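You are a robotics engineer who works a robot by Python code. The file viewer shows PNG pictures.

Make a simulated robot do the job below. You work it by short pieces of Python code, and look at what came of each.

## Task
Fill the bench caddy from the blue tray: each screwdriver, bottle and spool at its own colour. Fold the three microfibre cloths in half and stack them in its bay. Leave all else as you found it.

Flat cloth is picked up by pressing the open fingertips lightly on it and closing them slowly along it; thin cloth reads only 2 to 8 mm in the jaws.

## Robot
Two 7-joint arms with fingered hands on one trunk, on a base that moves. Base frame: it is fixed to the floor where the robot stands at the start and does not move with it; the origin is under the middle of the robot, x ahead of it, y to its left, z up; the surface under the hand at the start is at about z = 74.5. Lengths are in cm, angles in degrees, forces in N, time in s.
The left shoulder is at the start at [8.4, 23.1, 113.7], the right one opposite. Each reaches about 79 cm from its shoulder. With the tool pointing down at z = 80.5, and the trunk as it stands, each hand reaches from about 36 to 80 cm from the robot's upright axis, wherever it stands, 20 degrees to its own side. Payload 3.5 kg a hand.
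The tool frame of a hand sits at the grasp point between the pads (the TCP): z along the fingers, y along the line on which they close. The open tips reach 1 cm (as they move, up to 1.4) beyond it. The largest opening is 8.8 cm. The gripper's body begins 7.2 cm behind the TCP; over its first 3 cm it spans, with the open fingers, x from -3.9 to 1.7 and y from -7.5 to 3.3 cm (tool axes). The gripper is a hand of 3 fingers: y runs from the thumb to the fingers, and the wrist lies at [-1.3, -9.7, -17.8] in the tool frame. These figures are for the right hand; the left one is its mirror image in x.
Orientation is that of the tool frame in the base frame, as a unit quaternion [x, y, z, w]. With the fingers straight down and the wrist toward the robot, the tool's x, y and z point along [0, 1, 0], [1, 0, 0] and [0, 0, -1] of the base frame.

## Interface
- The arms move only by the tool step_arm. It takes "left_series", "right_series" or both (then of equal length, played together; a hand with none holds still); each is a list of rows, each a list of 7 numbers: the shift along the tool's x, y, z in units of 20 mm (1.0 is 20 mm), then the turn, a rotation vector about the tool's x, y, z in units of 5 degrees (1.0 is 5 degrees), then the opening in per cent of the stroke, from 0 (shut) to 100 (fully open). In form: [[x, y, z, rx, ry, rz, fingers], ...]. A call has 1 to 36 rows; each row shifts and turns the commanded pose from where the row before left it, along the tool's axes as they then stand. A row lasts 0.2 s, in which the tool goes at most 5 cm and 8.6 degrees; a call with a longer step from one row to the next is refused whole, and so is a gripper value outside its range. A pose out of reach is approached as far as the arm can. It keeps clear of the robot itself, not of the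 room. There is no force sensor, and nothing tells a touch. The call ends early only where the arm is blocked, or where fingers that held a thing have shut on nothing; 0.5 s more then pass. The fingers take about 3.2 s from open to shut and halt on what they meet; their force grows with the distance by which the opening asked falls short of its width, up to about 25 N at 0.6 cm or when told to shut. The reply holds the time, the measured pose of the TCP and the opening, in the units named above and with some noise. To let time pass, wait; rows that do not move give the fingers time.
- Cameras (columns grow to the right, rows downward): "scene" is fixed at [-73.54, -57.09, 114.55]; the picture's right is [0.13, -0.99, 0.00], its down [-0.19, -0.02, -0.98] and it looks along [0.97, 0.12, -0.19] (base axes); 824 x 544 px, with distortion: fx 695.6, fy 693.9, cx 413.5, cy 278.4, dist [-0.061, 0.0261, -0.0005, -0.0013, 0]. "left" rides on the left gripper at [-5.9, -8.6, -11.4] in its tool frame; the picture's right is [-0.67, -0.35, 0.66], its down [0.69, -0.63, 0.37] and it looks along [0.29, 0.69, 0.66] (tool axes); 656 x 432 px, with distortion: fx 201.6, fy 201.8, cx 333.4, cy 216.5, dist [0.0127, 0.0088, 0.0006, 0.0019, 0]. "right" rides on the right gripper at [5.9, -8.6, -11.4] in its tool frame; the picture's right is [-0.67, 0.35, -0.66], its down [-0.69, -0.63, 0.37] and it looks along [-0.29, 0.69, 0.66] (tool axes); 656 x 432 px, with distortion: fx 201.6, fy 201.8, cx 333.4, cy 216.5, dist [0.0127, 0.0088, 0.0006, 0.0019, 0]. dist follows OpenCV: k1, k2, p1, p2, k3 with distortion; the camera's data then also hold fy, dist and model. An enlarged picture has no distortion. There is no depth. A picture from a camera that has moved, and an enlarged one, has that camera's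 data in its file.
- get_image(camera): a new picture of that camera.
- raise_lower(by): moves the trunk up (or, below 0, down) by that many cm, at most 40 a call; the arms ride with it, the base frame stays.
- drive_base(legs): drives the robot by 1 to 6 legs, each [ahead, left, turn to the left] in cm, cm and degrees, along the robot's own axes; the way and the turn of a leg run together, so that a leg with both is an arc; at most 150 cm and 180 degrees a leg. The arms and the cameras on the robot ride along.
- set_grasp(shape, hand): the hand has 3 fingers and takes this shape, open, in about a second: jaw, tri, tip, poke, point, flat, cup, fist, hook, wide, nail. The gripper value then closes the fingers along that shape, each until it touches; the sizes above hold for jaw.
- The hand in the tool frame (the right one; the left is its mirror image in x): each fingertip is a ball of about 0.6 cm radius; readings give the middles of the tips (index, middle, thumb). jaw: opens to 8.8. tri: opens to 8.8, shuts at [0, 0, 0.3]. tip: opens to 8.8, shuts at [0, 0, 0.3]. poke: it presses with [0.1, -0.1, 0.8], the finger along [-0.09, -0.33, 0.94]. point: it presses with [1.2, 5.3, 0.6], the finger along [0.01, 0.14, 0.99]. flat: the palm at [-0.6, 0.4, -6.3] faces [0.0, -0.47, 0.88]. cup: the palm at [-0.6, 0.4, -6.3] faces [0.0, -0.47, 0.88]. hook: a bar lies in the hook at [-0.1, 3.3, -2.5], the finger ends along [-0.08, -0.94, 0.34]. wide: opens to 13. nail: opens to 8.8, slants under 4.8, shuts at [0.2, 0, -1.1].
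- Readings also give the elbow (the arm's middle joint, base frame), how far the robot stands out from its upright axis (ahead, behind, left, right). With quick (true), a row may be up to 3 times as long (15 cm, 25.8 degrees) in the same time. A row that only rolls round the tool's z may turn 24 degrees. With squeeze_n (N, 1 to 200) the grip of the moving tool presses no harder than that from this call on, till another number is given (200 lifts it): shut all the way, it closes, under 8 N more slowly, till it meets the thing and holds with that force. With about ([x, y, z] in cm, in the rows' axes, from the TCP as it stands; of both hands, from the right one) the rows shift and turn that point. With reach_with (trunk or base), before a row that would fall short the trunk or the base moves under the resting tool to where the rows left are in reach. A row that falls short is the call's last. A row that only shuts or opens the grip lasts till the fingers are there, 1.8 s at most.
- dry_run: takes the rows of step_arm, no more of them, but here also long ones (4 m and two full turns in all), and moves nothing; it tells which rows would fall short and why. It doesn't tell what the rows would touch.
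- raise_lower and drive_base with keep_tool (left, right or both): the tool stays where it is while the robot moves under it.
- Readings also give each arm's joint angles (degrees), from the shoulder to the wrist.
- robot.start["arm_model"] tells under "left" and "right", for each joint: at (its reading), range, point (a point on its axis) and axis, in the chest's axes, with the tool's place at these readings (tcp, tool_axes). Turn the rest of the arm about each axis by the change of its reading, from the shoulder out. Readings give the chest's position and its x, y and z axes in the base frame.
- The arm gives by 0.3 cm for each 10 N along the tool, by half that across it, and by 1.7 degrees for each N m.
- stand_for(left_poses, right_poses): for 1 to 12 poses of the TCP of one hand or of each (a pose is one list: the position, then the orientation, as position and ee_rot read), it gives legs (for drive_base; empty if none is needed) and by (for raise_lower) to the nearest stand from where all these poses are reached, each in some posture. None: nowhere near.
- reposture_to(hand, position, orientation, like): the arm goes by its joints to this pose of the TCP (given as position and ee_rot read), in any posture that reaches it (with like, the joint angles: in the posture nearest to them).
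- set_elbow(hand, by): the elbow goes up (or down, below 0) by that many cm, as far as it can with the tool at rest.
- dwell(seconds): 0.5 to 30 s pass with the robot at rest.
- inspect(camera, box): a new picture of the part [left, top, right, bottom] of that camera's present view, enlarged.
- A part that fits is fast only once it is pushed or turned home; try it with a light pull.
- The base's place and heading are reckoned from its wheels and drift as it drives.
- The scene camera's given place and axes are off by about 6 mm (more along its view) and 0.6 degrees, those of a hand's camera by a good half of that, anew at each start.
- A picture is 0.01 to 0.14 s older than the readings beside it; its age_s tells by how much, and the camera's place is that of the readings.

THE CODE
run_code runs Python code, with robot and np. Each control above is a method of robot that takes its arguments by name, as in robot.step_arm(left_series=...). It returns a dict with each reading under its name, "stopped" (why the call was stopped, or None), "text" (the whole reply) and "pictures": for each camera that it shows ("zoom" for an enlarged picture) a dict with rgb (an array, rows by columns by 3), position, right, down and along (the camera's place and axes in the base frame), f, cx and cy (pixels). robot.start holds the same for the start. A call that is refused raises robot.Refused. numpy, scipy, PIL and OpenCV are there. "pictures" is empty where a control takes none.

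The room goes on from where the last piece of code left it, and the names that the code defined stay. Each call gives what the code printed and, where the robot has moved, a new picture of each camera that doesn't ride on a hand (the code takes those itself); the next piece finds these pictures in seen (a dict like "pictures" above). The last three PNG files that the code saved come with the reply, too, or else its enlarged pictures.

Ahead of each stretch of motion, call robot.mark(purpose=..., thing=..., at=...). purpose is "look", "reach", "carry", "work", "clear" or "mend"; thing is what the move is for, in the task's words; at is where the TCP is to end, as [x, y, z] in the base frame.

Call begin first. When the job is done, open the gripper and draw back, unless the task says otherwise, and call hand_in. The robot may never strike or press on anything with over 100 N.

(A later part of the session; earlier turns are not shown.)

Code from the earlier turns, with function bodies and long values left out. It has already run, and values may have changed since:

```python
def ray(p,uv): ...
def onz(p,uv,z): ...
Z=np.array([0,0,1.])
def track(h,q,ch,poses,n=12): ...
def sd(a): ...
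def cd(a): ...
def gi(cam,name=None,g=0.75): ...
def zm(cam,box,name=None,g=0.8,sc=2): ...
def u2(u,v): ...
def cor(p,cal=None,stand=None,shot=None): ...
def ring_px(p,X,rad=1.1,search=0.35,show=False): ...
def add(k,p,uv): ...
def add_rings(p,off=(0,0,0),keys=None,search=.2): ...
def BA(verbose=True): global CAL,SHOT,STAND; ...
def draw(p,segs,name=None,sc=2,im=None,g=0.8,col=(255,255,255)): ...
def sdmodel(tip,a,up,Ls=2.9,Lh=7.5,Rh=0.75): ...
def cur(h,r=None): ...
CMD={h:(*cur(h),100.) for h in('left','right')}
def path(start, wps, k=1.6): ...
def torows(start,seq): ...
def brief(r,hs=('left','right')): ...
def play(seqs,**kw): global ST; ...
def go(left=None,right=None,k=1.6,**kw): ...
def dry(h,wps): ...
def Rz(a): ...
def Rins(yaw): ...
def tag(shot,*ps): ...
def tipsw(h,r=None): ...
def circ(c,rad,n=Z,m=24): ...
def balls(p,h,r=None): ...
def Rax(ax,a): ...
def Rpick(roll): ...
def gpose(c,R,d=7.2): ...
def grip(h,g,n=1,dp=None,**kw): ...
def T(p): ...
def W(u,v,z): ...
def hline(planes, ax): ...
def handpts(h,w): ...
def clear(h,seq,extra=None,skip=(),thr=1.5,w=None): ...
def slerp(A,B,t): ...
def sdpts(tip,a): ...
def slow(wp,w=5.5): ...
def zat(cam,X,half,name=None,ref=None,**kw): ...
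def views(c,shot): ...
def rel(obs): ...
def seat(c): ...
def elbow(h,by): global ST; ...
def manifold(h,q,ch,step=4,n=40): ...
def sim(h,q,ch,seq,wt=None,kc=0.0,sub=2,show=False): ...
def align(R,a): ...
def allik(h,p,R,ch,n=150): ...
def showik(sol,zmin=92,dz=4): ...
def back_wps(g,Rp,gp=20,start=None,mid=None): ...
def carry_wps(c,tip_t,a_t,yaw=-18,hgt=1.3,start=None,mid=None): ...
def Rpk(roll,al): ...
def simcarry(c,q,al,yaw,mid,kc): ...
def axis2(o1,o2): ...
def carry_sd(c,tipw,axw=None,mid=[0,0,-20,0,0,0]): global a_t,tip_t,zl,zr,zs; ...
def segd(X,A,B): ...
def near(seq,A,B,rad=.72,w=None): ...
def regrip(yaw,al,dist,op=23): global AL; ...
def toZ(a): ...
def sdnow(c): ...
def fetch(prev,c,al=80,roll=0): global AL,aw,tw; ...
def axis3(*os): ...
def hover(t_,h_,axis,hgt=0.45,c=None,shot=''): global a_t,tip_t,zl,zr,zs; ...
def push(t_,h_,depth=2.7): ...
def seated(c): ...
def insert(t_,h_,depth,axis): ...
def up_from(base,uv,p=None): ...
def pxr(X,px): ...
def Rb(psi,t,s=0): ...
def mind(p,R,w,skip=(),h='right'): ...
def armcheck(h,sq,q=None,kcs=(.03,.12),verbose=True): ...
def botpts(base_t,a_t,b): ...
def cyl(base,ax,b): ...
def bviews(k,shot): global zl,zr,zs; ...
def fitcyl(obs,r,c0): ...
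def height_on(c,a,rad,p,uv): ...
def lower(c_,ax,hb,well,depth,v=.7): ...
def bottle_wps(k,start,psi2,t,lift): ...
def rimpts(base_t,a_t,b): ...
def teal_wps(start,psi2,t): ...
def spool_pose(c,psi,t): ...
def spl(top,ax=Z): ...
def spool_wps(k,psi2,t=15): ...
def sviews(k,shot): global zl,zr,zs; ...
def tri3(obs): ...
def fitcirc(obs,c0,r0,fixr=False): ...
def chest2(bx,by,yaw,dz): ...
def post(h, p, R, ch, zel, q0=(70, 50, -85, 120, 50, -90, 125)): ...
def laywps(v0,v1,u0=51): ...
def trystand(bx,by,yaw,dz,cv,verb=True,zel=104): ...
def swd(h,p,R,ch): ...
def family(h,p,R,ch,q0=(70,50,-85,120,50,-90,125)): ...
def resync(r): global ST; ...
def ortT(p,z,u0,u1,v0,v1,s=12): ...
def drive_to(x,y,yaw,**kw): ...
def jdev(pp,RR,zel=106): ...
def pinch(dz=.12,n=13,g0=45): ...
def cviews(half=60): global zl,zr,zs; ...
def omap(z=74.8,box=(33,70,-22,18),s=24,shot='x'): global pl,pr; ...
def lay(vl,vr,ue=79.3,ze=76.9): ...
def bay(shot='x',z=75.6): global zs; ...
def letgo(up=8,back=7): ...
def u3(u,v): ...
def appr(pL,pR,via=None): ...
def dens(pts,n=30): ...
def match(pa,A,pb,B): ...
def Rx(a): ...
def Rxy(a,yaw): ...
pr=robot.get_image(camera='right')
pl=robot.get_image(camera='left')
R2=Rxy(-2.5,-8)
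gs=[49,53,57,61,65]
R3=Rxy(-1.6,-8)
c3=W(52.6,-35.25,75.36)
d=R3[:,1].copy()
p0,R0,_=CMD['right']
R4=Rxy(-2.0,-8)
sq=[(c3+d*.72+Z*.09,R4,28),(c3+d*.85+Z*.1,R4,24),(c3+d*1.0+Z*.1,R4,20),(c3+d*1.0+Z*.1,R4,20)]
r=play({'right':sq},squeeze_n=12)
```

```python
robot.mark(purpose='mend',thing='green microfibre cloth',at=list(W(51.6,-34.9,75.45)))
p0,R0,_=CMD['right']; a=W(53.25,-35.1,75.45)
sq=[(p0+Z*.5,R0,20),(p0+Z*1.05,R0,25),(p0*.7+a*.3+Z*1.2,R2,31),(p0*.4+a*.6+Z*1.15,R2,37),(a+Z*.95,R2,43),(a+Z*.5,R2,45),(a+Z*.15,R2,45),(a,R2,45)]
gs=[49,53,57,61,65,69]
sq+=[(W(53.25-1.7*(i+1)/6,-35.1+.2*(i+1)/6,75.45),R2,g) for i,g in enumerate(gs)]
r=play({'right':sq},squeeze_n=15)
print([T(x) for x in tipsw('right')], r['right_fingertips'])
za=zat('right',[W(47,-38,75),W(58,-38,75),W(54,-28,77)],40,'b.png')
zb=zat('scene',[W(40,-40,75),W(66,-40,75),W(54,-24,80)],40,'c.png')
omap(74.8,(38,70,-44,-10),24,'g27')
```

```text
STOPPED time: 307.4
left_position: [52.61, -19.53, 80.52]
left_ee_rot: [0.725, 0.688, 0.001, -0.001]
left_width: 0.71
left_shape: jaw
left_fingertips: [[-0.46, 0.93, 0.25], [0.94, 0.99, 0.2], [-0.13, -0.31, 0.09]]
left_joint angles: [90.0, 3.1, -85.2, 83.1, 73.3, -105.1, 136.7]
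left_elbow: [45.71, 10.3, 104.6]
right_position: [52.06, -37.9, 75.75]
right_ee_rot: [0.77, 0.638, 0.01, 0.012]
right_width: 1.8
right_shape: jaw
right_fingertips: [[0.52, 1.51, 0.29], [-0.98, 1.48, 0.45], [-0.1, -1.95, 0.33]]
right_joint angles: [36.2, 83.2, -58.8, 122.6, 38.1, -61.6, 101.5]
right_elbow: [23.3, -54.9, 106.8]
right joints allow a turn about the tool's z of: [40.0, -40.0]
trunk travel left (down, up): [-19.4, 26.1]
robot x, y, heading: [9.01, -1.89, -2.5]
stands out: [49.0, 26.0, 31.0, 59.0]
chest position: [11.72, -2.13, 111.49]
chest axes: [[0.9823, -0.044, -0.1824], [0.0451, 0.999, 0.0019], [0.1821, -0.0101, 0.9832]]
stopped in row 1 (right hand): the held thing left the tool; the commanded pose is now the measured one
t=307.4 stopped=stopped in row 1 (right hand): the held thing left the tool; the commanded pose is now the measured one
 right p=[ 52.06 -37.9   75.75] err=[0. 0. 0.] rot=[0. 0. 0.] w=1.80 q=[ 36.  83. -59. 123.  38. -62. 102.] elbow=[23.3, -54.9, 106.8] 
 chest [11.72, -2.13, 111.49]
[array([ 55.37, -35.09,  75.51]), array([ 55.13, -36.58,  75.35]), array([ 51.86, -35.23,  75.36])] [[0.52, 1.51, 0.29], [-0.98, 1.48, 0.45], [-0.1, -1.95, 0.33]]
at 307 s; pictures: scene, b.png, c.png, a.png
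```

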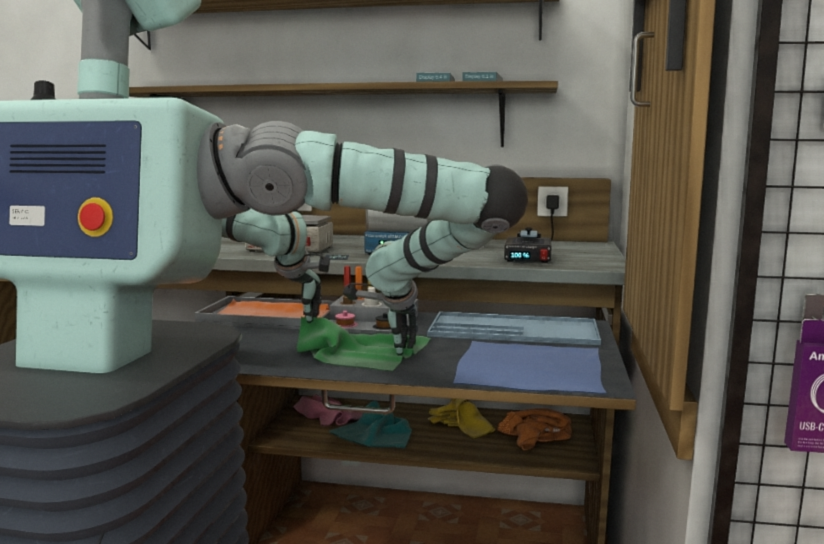

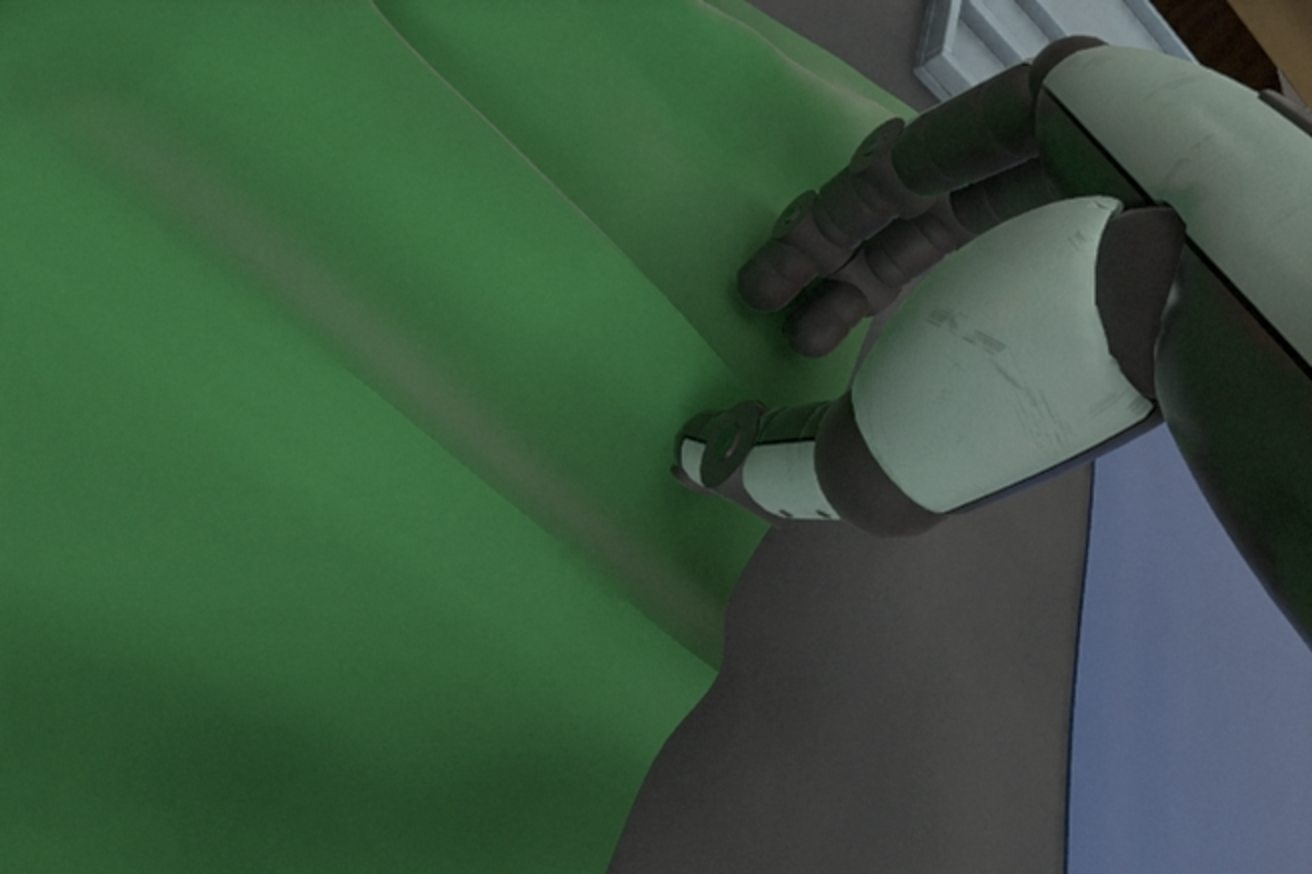

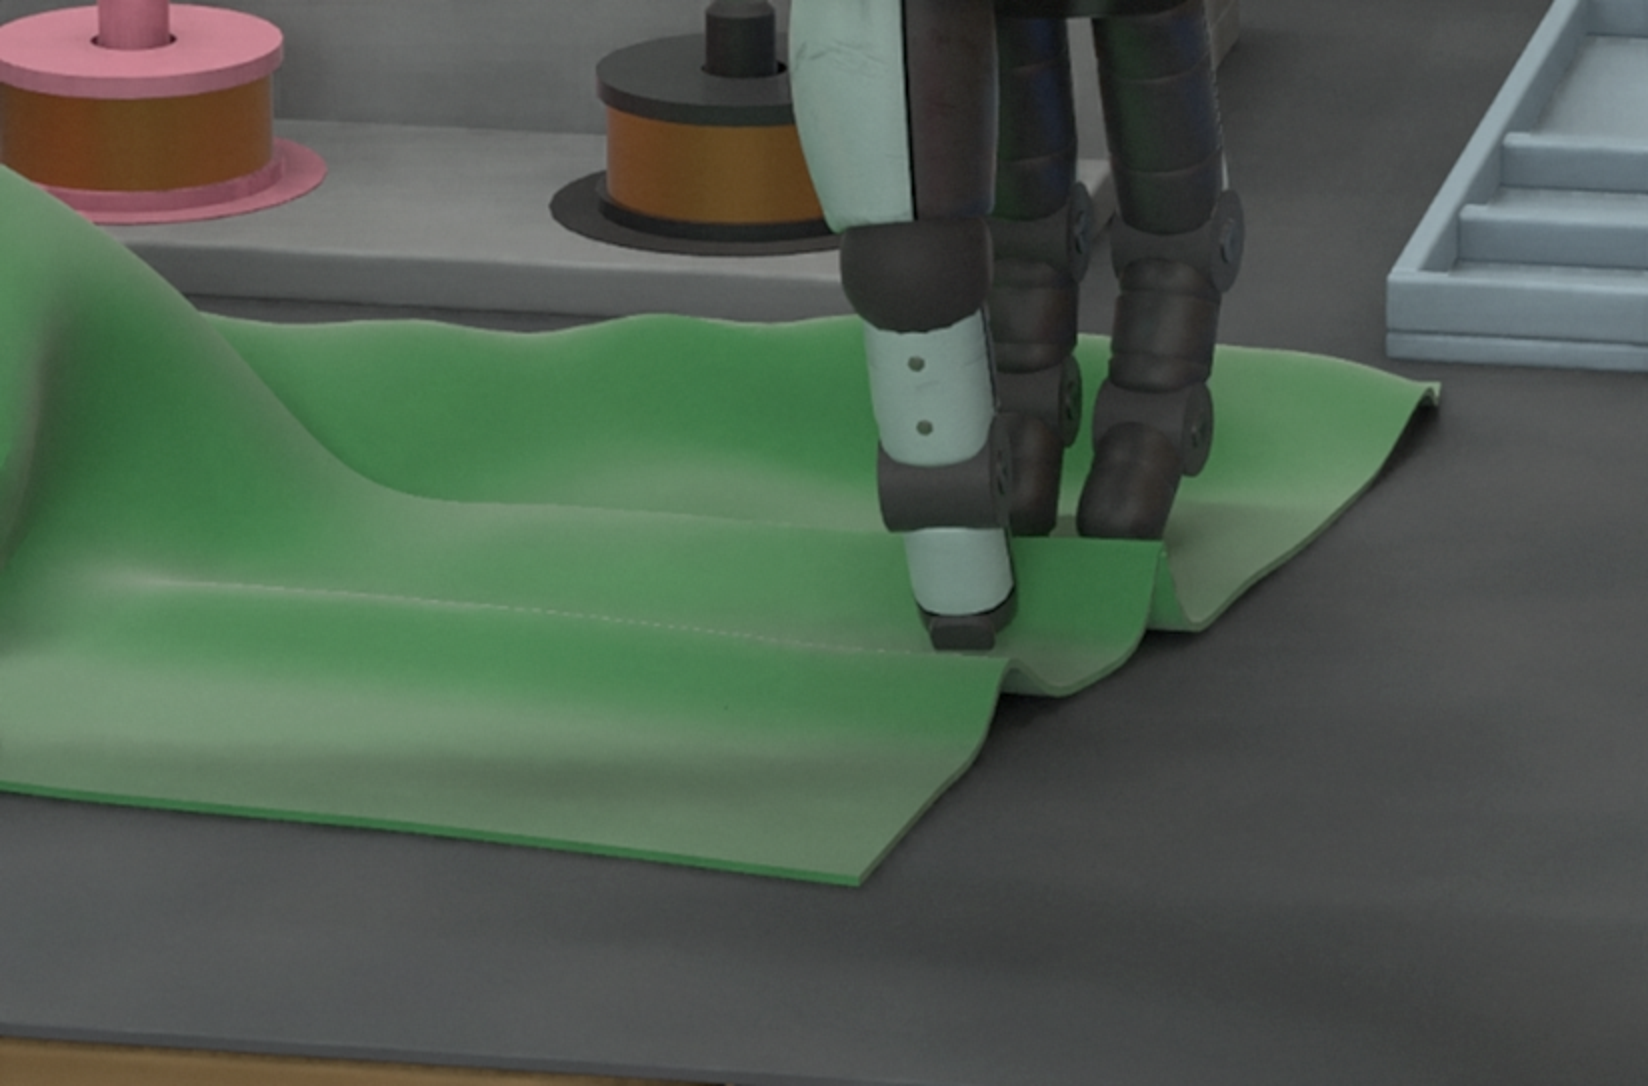

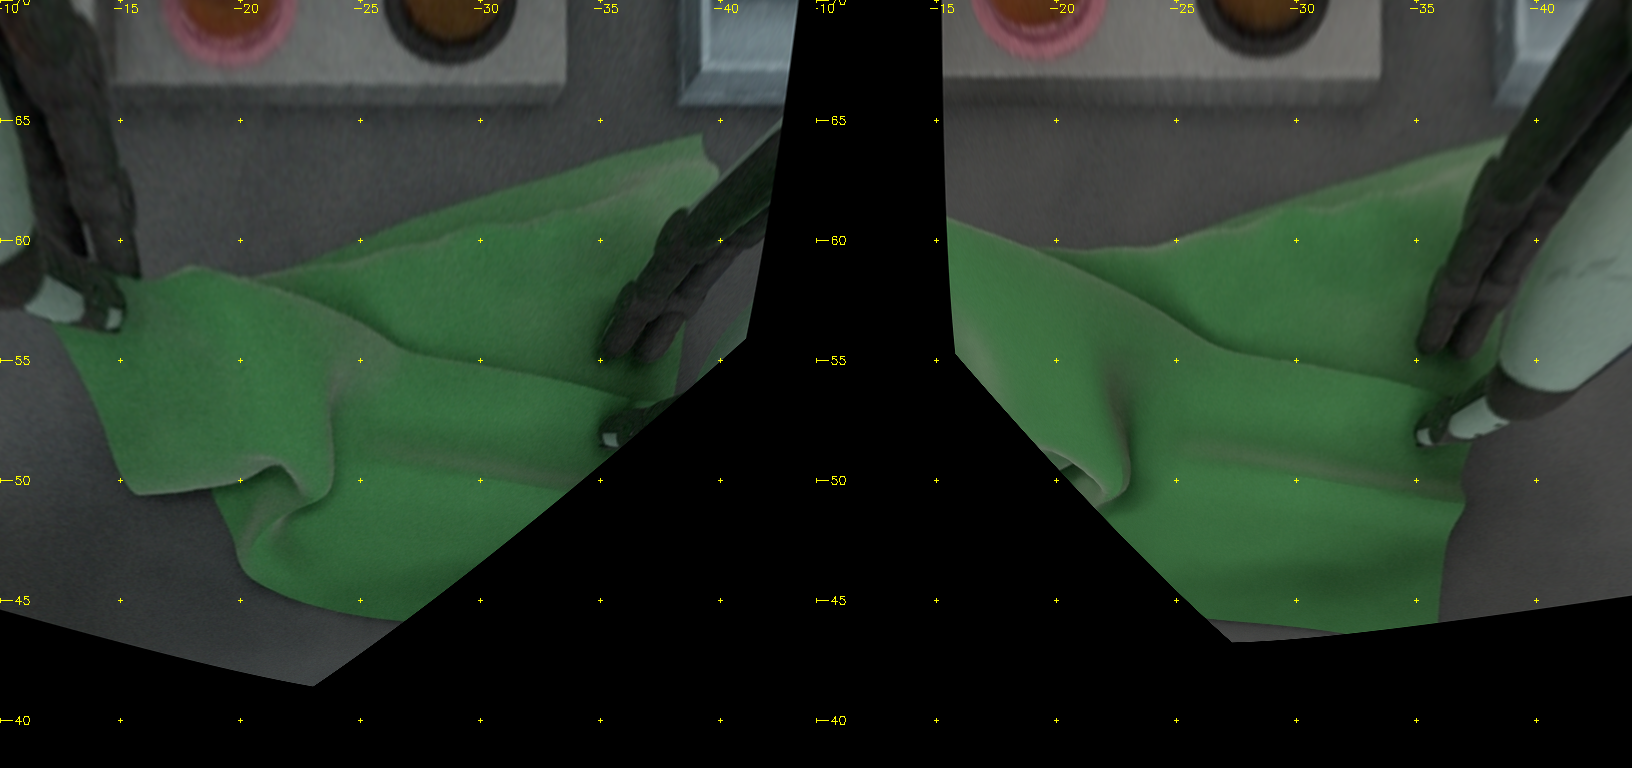

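```python
p0,R0,_=CMD['right']; a=W(53.35,-35.1,75.45)
sq=[(p0+Z*.5,R0,26),(p0*.7+a*.3+Z*.85,R2,32),(p0*.4+a*.6+Z*.9,R2,38),(a+Z*.8,R2,44),(a+Z*.45,R2,45),(a+Z*.15,R2,45),(a,R2,45)]
gs=[49,53,57,61,65]
sq+=[(W(53.35-1.2*(i+1)/5,-35.1+.15*(i+1)/5,75.45),R2,g) for i,g in enumerate(gs)]
r=play({'right':sq},squeeze_n=15)
print([T(x) for x in tipsw('right')], r['right_fingertips'])
za=zat('right',[W(47,-38,75),W(58,-38,75),W(54,-28,77)],40,'b.png')
zb=zat('scene',[W(40,-40,75),W(66,-40,75),W(54,-24,80)],40,'c.png')
omap(74.8,(38,70,-44,-10),24,'g28')
```

```text
t=310.3 stopped=None
 right p=[ 50.61 -37.34  75.73] err=[0.17 0.03 0.28] rot=[-0.1  -0.09  0.16] w=6.19 q=[ 33.  84. -58. 126.  35. -64. 105.] elbow=[22.6, -55.1, 106.8] 
 chest [11.73, -2.08, 111.5]
[array([ 55.74, -34.94,  75.6 ]), array([ 55.58, -36.39,  75.66]), array([ 48.6 , -34.42,  75.34])] [[0.44, 3.39, 0.28], [-1.02, 3.43, 0.23], [-0.02, -3.76, 0.22]]
at 311 s; pictures: scene, b.png, c.png, a.png
```

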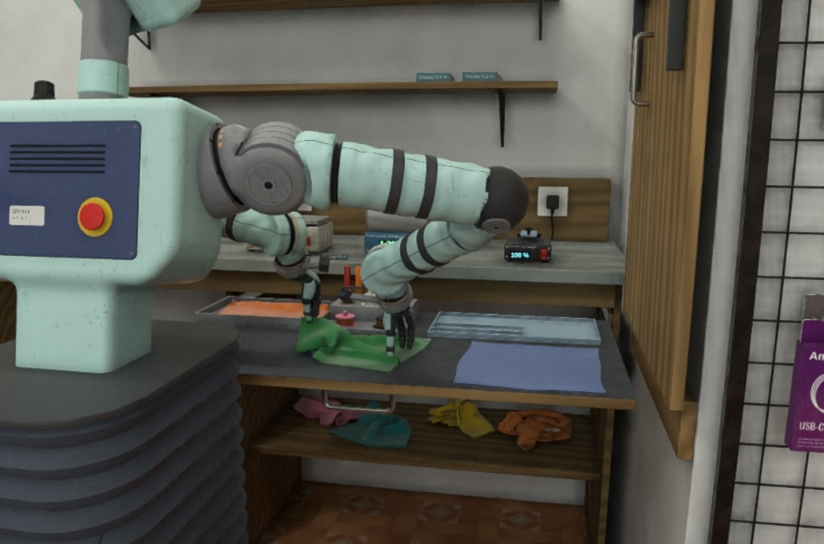

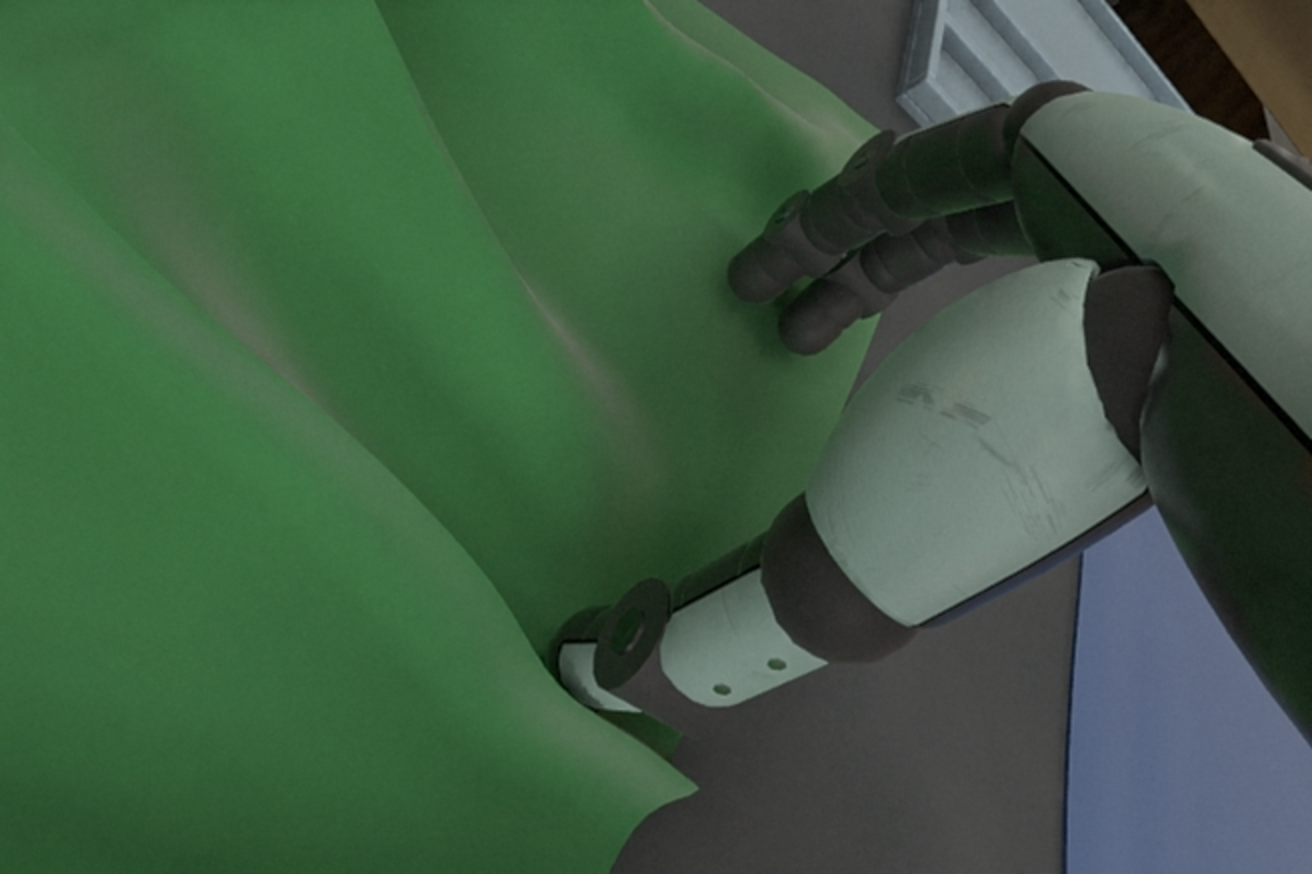

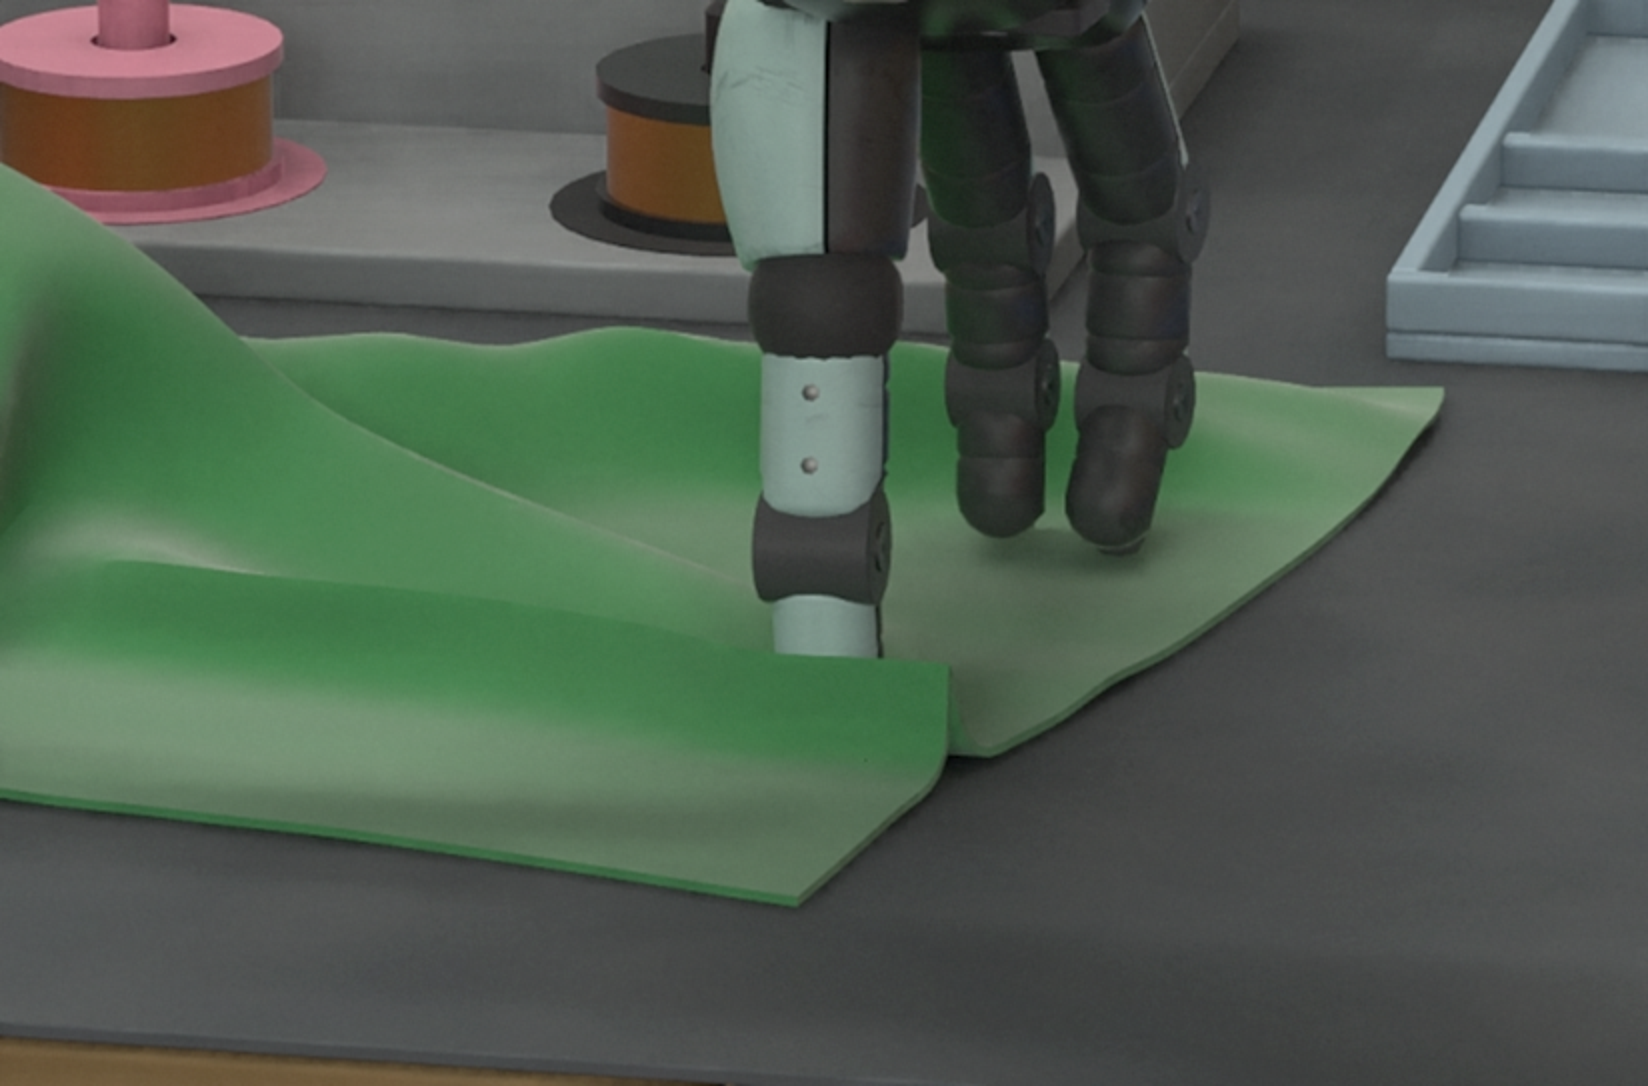

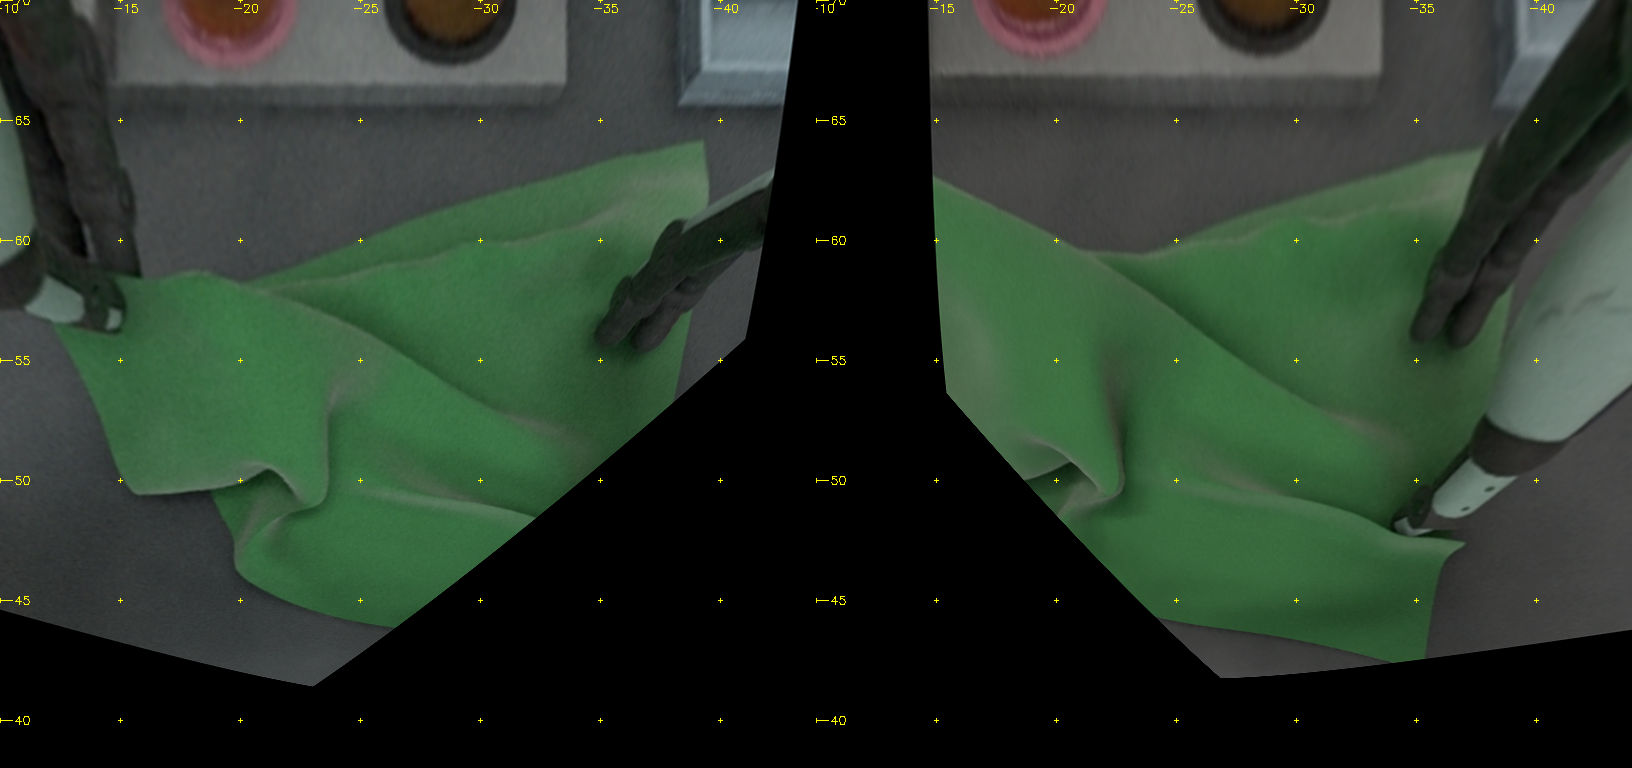

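```python
q=cor(zb)
for n,uv,z in [('nearc',(797,900),74.8),('kink',(935,785),74.8),('valley',(990,752),74.8),('b1',(1070,712),74.8),('bump',(1110,680),74.95),('b2',(1165,655),74.8),('b3',(1340,525),74.8),('farc',(1443,388),74.8),('fmid',(1120,552),75.05)]:
    print(n,T(onz(q,u2(*uv),z)))
# intersect with the vertical plane of the edge
A=np.array([48.0,-36.45]);B=np.array([64.1,-39.3]);nn=np.array([-(B-A)[1],(B-A)[0]]);nn/=np.linalg.norm(nn)
for n,uv in [('valley',(990,752)),('b1',(1070,712)),('bump',(1110,680)),('b2',(1165,655)),('farc',(1443,388))]:
    o,dd=ray(q,u2(*uv));o_=T(o);d_=T(o+dd)-o_
    t=((A-o_[:2])@nn)/(d_[:2]@nn);print(n,o_+d_*t)
ql=cor(pl);qr=cor(pr)
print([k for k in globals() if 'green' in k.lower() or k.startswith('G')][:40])
```

```text
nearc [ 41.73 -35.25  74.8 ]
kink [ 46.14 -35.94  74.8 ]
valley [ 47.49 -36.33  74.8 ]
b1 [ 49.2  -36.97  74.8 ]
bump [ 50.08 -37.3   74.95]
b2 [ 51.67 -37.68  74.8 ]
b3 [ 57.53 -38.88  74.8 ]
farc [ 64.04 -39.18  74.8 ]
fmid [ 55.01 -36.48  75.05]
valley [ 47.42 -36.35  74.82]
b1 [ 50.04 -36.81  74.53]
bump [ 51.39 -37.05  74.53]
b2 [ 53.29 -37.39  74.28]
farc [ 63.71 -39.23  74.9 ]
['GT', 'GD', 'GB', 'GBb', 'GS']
at 311 s; pictures: none, as the robot has not moved
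```

```python
R5=Rxy(-1.5,-11); c5=W(53.0,-35.65,75.44); d5=R5[:,1].copy(); d5[2]=0
robot.mark(purpose='reach',thing='green microfibre cloth',at=list(c5+d5*1.0))
p0,R0,_=CMD['right']
Rm=Rxy(-2,-9.5)
sq=[(p0+Z*.55,R0,61),(p0*.8+c5*.2+Z*.95,R0,55),(p0*.4+c5*.6+Z*.95,Rm,49),(c5+Z*.8,R5,43),(c5+Z*.4,R5,43),(c5+Z*.12,R5,43),(c5,R5,43)]
sq+=[(c5+d5*.2*(i+1),R5,g) for i,g in enumerate((39,35,31))]
r=play({'right':sq},squeeze_n=25)
print([T(x) for x in tipsw('right')], r['right_fingertips'])
za=zat('left',[W(49,-38,75),W(59,-38,75),W(54,-33,77)],40,'b.png')
zb=zat('scene',[W(40,-40,75),W(66,-40,75),W(54,-24,80)],40,'c.png')
omap(74.8,(38,70,-44,-10),24,'g29')
```

```text
STOPPED time: 313.9
left_position: [52.61, -19.56, 80.52]
left_ee_rot: [0.725, 0.688, 0.001, -0.001]
left_width: 0.71
left_shape: jaw
left_fingertips: [[-0.46, 0.93, 0.25], [0.94, 0.99, 0.2], [-0.13, -0.31, 0.09]]
left_joint angles: [90.0, 3.1, -85.2, 83.1, 73.3, -105.1, 136.7]
left_elbow: [45.8, 10.3, 104.6]
right_position: [51.99, -38.29, 75.73]
right_ee_rot: [0.785, 0.619, 0.008, 0.013]
right_width: 3.49
right_shape: jaw
right_fingertips: [[0.43, 1.97, 0.3], [-0.84, 2.04, 0.3], [-0.03, -3.02, 0.3]]
right_joint angles: [35.3, 82.6, -57.4, 122.7, 39.3, -64.8, 103.9]
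right_elbow: [23.3, -54.9, 106.5]
right joints allow a turn about the tool's z of: [40.0, -40.0]
trunk travel left (down, up): [-19.4, 26.1]
robot x, y, heading: [9.01, -1.89, -2.5]
stands out: [50.0, 26.0, 31.0, 59.0]
chest position: [11.72, -2.15, 111.49]
chest axes: [[0.9822, -0.044, -0.1824], [0.0451, 0.999, 0.0021], [0.1821, -0.0103, 0.9832]]
stopped in row 10 (right hand): the held thing left the tool; the commanded pose is now the measured one
t=313.9 stopped=stopped in row 10 (right hand): the held thing left the tool; the commanded pose is now the measured one
 right p=[ 51.99 -38.29  75.73] err=[0. 0. 0.] rot=[0. 0. 0.] w=3.49 q=[ 35.  83. -57. 123.  39. -65. 104.] elbow=[23.3, -54.9, 106.5] 
 chest [11.72, -2.15, 111.49]
[array([ 55.76, -35.74,  75.49]), array([ 55.6 , -37.  ,  75.49]), array([ 50.78, -35.26,  75.34])] [[0.43, 1.97, 0.3], [-0.84, 2.04, 0.3], [-0.03, -3.02, 0.3]]
at 314 s; pictures: scene, b.png, c.png, a.png
```

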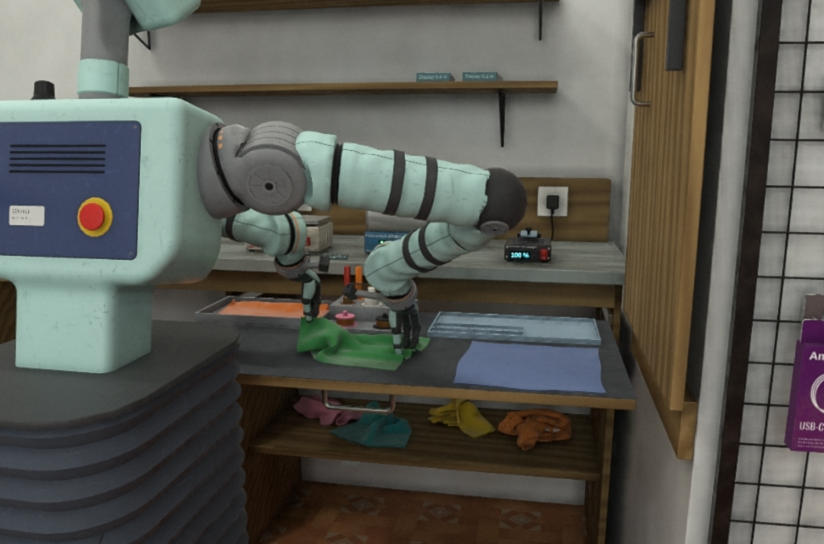

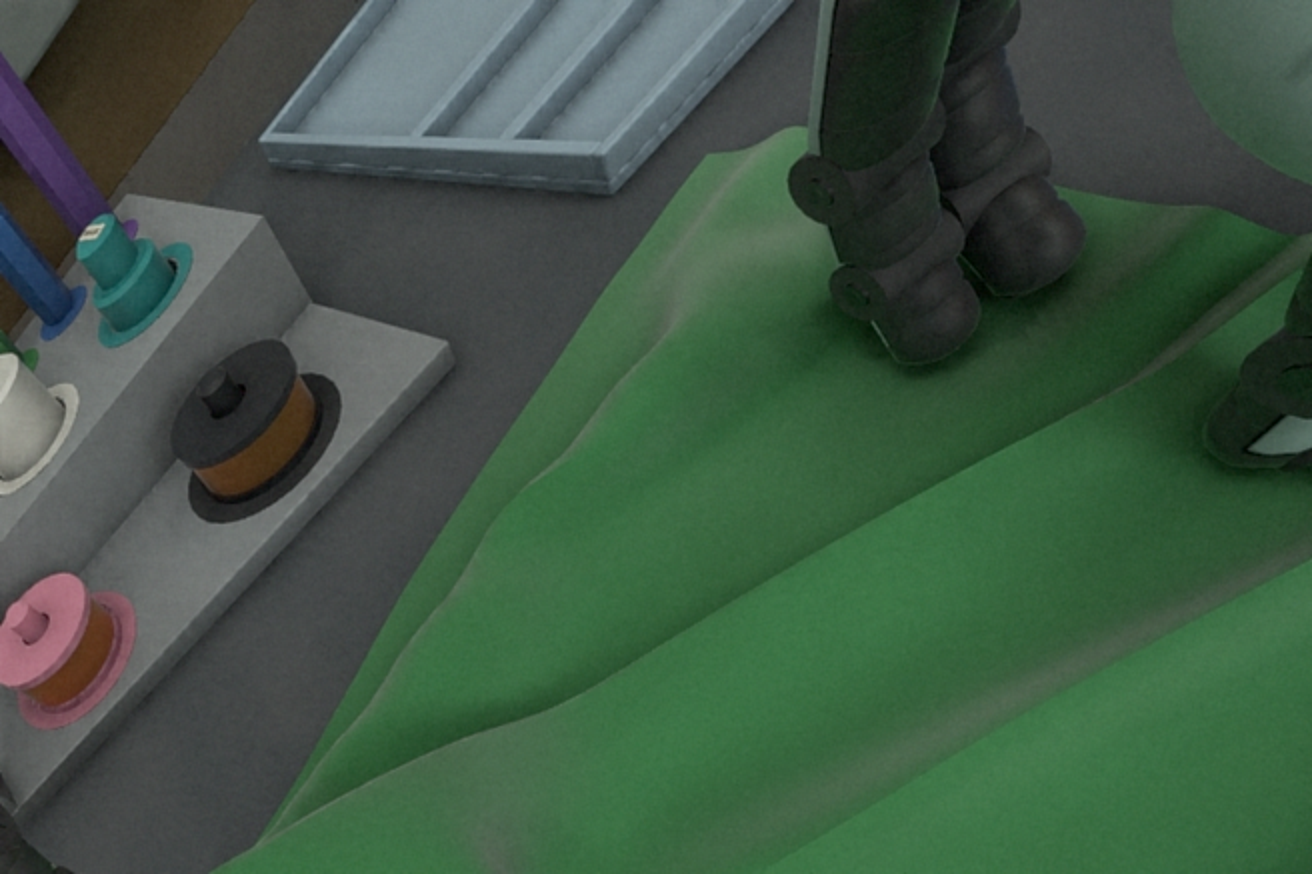

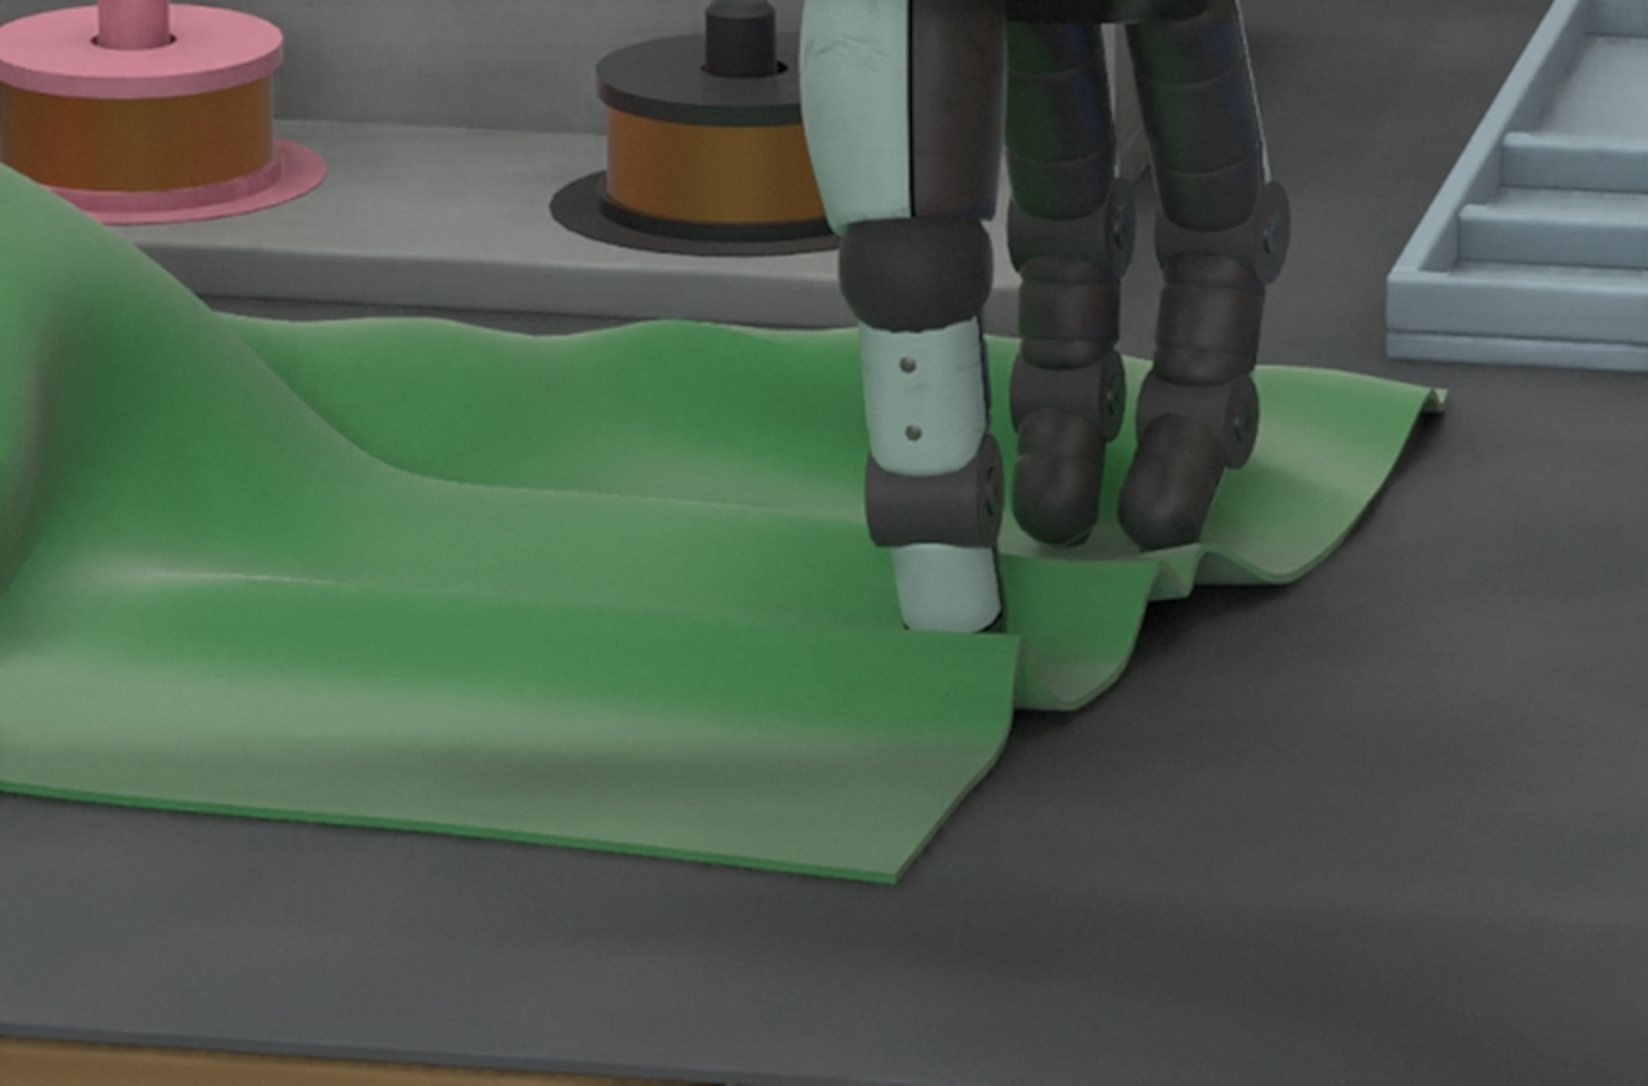

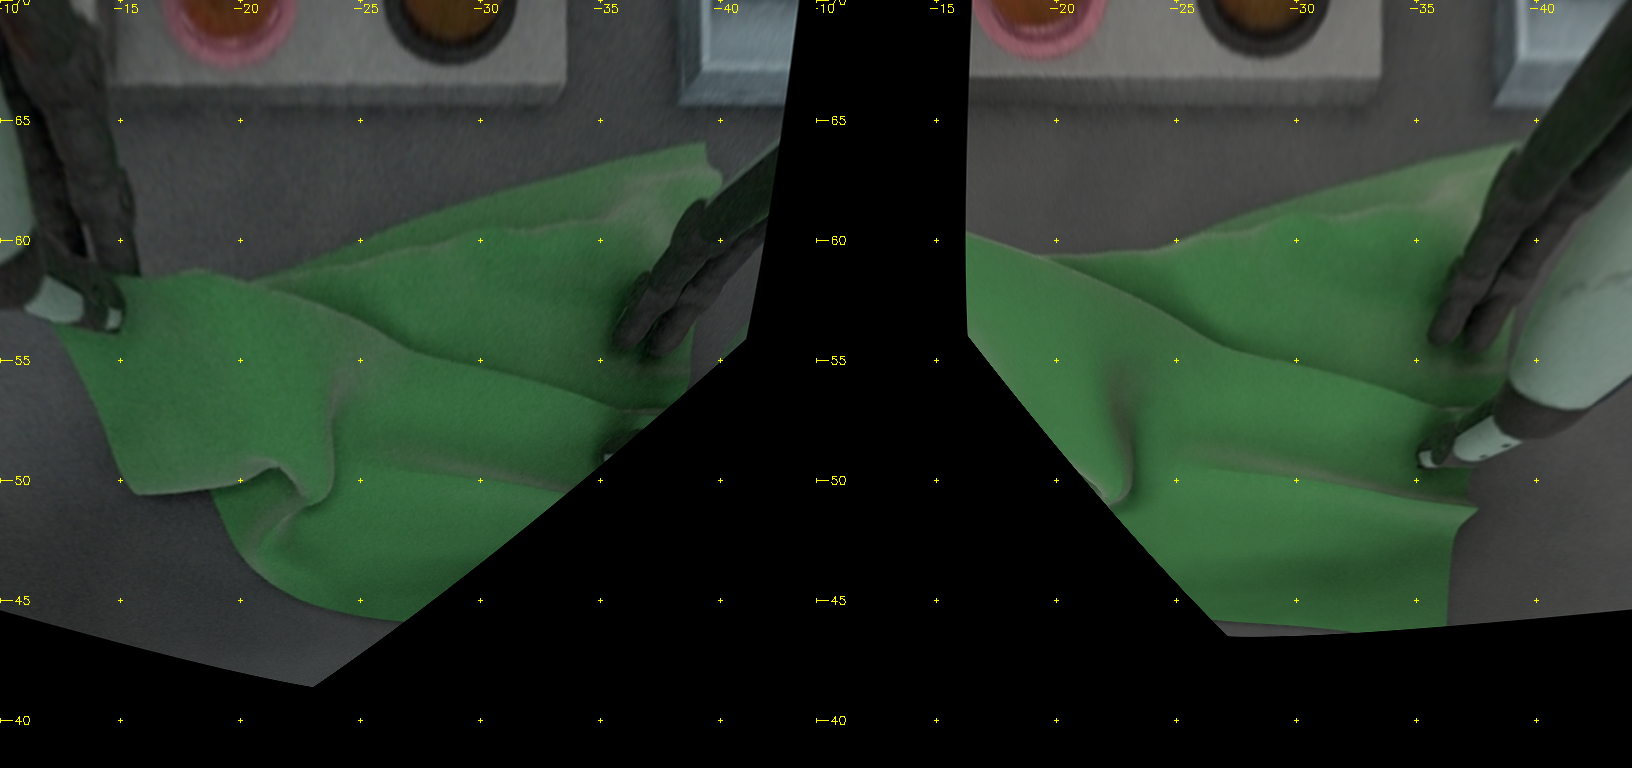

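```python
R6=Rxy(-0.5,-11); p0,R0,_=CMD['right']; c6=p0.copy(); c6[2]=75.38
robot.mark(purpose='reach',thing='green microfibre cloth',at=list(c6-d5*1.7))
sq=[(c6+Z*.1,R6,31),(c6-d5*.3,R6,31),(c6-d5*.65,R6,31),(c6-d5*1.0,R6,31),(c6-d5*1.2,R6,27)]
r=play({'right':sq},squeeze_n=25)
print([T(x) for x in tipsw('right')], r['right_fingertips'])
za=zat('left',[W(49,-38,75),W(59,-38,75),W(54,-33,77)],40,'b.png')
zb=zat('scene',[W(40,-40,75),W(66,-40,75),W(54,-24,80)],40,'c.png')
omap(74.8,(38,70,-44,-10),24,'g30')
```

```text
t=316.0 stopped=None
 right p=[ 50.97 -37.98  75.51] err=[0.15 0.03 0.13] rot=[ 0.02 -0.32 -0.19] w=2.09 q=[ 34.  83. -57. 124.  39. -65. 105.] elbow=[22.9, -55.0, 106.6] 
 chest [11.72, -2.12, 111.49]
[array([ 53.97, -35.22,  75.45]), array([ 54.17, -36.85,  75.3 ]), array([ 52.25, -35.3 ,  75.61])] [[0.55, 1.18, 0.08], [-1.01, 1.69, 0.23], [0.14, -0.49, -0.11]]
at 317 s; pictures: scene, b.png, c.png, a.png
```

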